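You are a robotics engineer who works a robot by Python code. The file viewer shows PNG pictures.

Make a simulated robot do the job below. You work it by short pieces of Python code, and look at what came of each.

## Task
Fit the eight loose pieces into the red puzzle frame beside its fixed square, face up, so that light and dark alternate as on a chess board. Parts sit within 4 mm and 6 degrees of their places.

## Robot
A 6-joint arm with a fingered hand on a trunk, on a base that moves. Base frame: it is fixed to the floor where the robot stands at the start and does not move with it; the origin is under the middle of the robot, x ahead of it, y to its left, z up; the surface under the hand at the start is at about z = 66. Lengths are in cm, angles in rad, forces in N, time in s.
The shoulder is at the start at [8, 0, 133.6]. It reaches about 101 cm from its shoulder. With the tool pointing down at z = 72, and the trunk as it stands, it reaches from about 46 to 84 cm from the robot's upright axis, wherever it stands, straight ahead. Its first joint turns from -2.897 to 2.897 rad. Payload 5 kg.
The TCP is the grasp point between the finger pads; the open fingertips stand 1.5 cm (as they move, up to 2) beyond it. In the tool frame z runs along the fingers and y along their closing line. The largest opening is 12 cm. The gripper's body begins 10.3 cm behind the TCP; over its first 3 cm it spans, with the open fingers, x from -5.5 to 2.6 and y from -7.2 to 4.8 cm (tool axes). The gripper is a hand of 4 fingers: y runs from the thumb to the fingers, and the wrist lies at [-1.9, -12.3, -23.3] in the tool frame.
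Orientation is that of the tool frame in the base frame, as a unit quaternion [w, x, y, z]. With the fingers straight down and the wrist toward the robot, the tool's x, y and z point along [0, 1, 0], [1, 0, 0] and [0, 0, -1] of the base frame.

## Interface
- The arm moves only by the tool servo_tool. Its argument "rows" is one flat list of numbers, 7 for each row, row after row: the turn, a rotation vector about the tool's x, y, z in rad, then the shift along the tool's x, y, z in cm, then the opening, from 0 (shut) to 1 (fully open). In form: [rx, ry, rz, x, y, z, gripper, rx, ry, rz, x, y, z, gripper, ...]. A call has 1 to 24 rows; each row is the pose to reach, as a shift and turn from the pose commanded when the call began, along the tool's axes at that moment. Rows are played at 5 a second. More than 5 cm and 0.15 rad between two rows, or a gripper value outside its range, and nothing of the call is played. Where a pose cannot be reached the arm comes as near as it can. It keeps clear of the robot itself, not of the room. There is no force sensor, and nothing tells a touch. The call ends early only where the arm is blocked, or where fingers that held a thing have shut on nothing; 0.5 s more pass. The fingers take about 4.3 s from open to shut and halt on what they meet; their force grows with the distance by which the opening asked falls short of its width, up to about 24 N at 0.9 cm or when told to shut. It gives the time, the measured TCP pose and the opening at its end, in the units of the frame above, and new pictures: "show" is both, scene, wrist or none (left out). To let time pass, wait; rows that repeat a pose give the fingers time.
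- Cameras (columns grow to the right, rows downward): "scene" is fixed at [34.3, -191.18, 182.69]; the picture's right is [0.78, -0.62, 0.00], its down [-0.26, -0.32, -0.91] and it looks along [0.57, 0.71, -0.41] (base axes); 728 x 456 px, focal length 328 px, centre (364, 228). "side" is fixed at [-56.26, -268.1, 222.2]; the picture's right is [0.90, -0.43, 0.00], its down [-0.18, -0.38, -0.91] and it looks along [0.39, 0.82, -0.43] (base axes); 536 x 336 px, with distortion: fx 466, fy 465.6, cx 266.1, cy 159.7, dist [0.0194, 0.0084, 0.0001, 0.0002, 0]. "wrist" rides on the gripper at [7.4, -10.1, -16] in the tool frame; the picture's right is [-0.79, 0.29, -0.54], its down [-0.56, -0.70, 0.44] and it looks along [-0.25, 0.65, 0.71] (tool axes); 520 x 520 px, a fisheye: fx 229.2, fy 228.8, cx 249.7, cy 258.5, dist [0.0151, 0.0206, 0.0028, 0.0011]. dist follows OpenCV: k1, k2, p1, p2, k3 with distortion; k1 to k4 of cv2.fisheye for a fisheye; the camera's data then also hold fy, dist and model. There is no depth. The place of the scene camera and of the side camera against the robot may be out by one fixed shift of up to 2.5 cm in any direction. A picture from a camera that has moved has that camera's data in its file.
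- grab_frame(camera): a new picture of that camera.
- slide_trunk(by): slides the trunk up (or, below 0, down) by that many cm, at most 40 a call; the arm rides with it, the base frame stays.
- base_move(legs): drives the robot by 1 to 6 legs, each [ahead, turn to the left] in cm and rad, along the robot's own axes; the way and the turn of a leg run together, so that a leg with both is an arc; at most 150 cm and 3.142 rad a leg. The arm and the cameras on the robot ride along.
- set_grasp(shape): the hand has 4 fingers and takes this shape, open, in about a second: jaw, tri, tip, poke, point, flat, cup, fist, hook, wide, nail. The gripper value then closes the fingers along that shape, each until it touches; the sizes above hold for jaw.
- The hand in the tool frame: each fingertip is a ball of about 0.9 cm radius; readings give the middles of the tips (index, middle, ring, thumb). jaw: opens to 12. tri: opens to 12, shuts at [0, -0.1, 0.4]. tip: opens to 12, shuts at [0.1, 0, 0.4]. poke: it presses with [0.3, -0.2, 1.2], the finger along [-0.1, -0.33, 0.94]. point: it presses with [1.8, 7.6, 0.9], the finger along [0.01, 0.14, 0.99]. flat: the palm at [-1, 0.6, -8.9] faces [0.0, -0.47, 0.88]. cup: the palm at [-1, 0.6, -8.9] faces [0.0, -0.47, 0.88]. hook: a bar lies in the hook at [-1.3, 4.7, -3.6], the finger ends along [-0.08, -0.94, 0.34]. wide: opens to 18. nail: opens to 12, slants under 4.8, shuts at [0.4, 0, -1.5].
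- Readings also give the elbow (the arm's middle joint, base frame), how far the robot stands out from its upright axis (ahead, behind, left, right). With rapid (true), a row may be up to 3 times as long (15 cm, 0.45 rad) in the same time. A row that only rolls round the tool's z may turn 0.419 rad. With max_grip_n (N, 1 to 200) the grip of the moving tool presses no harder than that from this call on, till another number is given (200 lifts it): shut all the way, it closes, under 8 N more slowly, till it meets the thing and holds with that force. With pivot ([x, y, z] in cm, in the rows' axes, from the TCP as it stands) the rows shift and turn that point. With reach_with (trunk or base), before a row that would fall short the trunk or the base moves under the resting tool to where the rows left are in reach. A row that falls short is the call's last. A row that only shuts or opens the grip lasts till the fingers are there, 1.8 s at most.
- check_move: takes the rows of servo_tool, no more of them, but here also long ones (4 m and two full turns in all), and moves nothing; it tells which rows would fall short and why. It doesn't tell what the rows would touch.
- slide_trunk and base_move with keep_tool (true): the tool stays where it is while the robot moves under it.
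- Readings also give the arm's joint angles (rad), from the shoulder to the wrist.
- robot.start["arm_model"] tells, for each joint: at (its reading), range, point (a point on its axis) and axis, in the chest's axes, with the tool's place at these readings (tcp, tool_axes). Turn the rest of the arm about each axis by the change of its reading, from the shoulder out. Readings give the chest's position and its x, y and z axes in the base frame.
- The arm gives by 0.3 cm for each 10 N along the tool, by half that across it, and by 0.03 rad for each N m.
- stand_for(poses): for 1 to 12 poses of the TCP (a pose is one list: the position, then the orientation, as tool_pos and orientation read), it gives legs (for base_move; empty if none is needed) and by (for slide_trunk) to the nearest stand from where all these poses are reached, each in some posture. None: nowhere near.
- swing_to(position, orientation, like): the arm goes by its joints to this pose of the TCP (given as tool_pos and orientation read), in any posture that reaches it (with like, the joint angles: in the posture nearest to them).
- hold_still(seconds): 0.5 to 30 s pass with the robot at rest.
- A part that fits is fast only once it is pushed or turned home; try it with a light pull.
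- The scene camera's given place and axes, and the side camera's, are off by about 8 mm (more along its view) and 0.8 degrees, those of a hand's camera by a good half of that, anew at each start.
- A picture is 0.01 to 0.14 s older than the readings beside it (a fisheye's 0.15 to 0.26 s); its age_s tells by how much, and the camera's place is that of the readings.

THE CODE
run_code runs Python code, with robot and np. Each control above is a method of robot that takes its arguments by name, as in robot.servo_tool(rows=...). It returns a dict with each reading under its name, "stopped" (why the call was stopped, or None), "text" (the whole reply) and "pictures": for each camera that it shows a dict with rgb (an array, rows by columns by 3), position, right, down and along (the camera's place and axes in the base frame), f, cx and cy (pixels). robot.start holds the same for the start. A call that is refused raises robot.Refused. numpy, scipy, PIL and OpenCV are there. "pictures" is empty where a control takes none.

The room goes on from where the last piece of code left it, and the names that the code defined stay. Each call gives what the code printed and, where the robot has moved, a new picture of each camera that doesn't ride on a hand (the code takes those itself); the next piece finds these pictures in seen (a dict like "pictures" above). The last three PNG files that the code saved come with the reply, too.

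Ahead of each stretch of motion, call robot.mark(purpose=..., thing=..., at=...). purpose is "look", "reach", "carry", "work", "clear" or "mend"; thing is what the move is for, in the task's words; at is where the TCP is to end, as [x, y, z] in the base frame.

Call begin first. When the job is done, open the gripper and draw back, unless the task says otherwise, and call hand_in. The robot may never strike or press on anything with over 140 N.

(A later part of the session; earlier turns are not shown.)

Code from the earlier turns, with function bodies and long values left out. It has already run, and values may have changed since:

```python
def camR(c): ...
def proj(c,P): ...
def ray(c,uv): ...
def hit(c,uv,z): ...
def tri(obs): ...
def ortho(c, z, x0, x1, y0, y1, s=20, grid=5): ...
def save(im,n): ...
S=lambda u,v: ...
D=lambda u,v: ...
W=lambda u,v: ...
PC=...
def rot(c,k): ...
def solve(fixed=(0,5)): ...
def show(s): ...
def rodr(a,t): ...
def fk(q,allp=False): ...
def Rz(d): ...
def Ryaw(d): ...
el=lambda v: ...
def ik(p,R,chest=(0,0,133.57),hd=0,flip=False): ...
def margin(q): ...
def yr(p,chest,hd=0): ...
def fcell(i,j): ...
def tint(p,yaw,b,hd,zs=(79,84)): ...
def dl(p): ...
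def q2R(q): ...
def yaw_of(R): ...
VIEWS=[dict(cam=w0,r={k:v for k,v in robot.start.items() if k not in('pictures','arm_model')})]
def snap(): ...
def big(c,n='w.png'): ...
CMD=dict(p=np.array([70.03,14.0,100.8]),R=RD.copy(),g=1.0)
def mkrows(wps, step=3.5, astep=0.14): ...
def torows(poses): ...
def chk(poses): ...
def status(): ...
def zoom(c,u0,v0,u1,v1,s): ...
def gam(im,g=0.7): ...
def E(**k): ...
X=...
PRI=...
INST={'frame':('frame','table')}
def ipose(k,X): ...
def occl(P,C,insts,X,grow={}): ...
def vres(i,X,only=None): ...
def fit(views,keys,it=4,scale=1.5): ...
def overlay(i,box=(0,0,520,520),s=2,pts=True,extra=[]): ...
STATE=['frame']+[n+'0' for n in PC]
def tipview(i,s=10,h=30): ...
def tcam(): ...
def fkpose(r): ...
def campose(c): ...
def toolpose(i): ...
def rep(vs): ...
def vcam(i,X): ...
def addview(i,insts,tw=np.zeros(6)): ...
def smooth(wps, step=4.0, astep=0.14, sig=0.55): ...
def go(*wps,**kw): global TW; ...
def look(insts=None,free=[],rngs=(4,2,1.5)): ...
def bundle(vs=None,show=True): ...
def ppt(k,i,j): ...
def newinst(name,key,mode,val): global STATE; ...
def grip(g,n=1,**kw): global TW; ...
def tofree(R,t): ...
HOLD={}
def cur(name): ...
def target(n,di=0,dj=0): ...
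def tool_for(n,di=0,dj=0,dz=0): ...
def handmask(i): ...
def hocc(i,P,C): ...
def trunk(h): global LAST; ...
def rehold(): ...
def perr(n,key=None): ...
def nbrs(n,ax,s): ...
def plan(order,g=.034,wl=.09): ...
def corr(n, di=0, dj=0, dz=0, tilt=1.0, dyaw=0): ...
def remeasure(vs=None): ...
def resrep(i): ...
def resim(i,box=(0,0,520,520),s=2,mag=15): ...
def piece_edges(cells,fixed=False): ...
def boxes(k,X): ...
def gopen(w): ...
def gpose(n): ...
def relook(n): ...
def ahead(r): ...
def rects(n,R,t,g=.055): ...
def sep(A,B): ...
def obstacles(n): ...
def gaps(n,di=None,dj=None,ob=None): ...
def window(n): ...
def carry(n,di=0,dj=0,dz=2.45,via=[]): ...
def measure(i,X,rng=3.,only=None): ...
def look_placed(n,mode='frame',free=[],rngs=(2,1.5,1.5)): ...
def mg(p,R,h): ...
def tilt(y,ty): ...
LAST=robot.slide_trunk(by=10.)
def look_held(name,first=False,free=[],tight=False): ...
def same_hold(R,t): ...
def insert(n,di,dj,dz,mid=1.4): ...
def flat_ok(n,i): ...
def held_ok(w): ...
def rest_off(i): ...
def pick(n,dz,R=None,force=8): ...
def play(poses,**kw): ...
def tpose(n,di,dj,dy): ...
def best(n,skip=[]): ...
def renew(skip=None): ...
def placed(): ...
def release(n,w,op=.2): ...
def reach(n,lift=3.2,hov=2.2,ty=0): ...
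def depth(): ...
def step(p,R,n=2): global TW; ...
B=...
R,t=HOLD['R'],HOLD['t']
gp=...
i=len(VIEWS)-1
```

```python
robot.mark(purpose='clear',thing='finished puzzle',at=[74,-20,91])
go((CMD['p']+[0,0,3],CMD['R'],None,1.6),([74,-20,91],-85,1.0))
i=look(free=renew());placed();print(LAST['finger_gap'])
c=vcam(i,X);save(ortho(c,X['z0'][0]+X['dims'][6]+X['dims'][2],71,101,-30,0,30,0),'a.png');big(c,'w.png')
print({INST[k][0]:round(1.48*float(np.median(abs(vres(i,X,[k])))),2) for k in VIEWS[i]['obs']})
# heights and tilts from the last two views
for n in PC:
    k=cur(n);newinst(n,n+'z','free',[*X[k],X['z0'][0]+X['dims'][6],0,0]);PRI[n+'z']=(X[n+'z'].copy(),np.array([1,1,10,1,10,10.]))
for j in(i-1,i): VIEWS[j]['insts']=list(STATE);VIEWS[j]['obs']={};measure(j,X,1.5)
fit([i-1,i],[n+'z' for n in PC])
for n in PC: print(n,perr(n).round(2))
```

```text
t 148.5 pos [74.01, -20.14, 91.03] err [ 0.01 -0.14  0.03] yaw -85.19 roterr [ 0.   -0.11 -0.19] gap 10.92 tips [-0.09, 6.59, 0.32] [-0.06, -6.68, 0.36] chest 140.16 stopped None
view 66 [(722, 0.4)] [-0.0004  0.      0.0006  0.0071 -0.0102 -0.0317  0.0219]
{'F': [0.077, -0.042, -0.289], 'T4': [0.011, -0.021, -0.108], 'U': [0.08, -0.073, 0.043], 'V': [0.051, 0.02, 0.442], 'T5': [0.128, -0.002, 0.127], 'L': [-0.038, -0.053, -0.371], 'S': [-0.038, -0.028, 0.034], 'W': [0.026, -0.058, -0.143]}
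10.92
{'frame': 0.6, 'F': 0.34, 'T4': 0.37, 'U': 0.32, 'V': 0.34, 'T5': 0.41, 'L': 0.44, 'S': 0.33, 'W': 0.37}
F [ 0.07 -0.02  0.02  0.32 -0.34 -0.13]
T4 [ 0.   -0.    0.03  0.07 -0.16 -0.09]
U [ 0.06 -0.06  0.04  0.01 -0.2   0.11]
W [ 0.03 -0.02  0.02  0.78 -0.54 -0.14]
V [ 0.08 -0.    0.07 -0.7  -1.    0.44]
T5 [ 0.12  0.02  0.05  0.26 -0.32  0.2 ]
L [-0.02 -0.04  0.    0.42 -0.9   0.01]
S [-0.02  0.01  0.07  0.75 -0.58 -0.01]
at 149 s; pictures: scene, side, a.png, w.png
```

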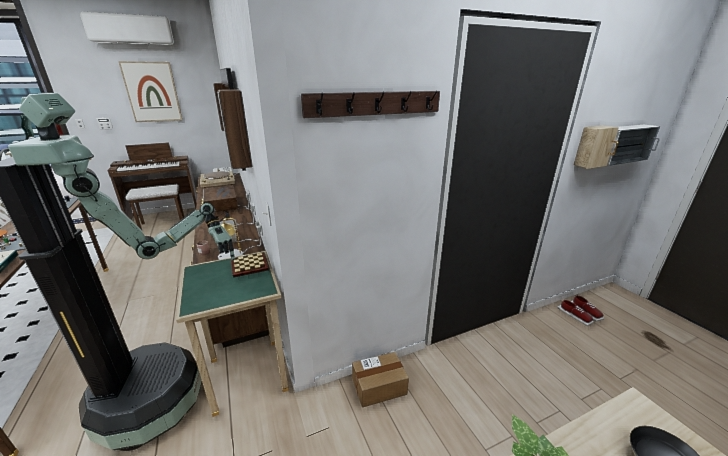

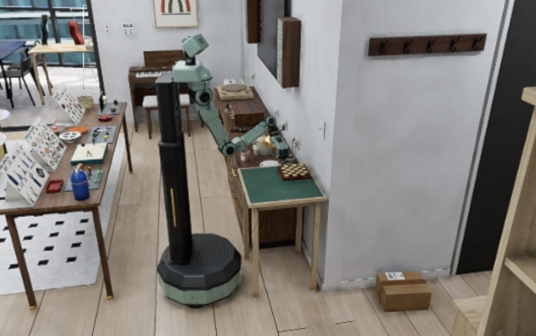

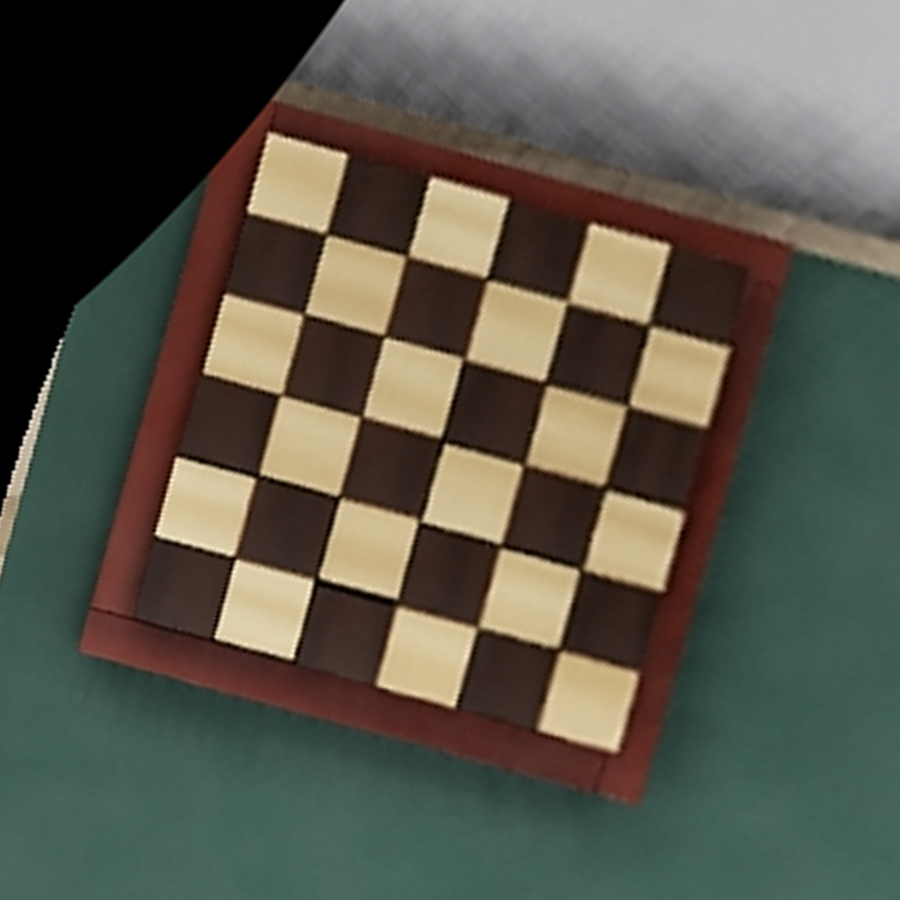

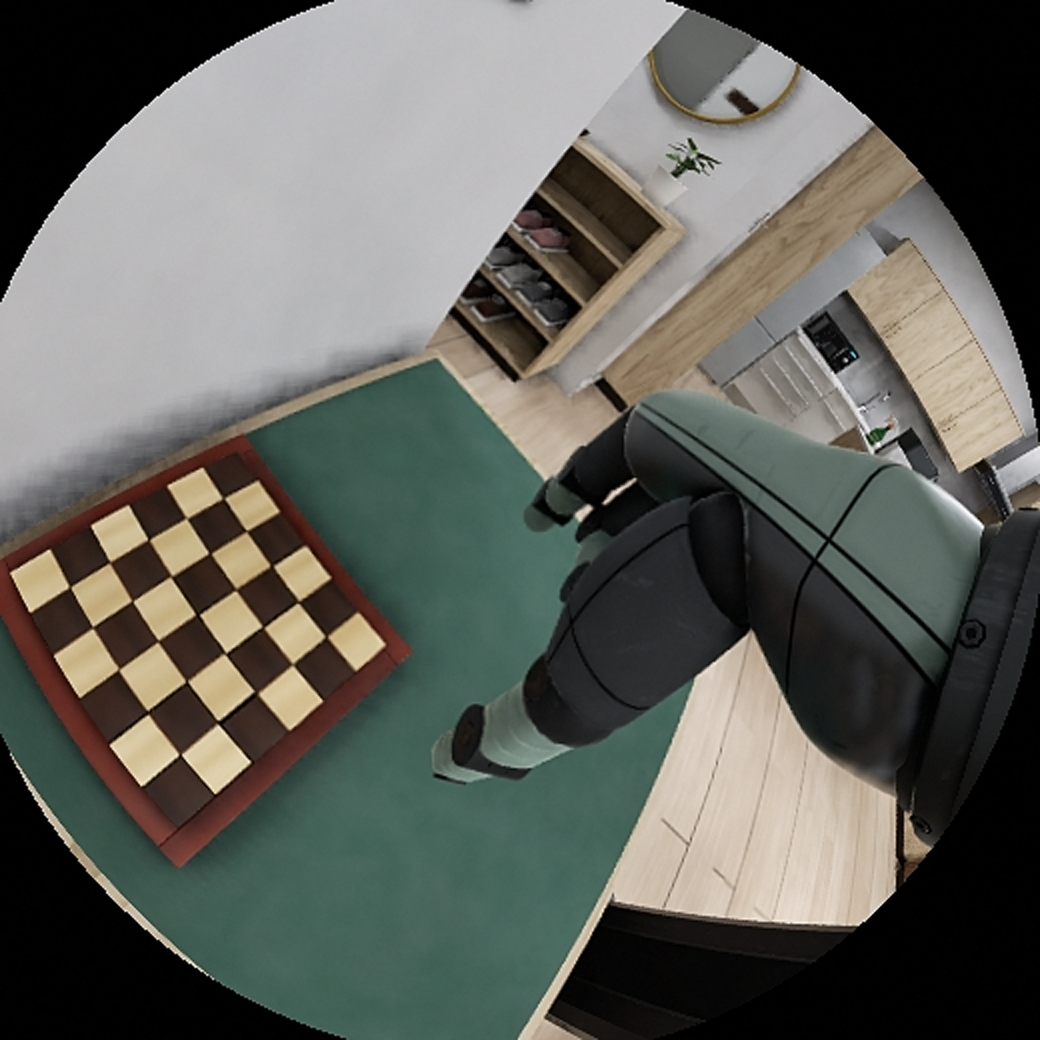

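Request:
hand_in()

```text
Handed in.
```

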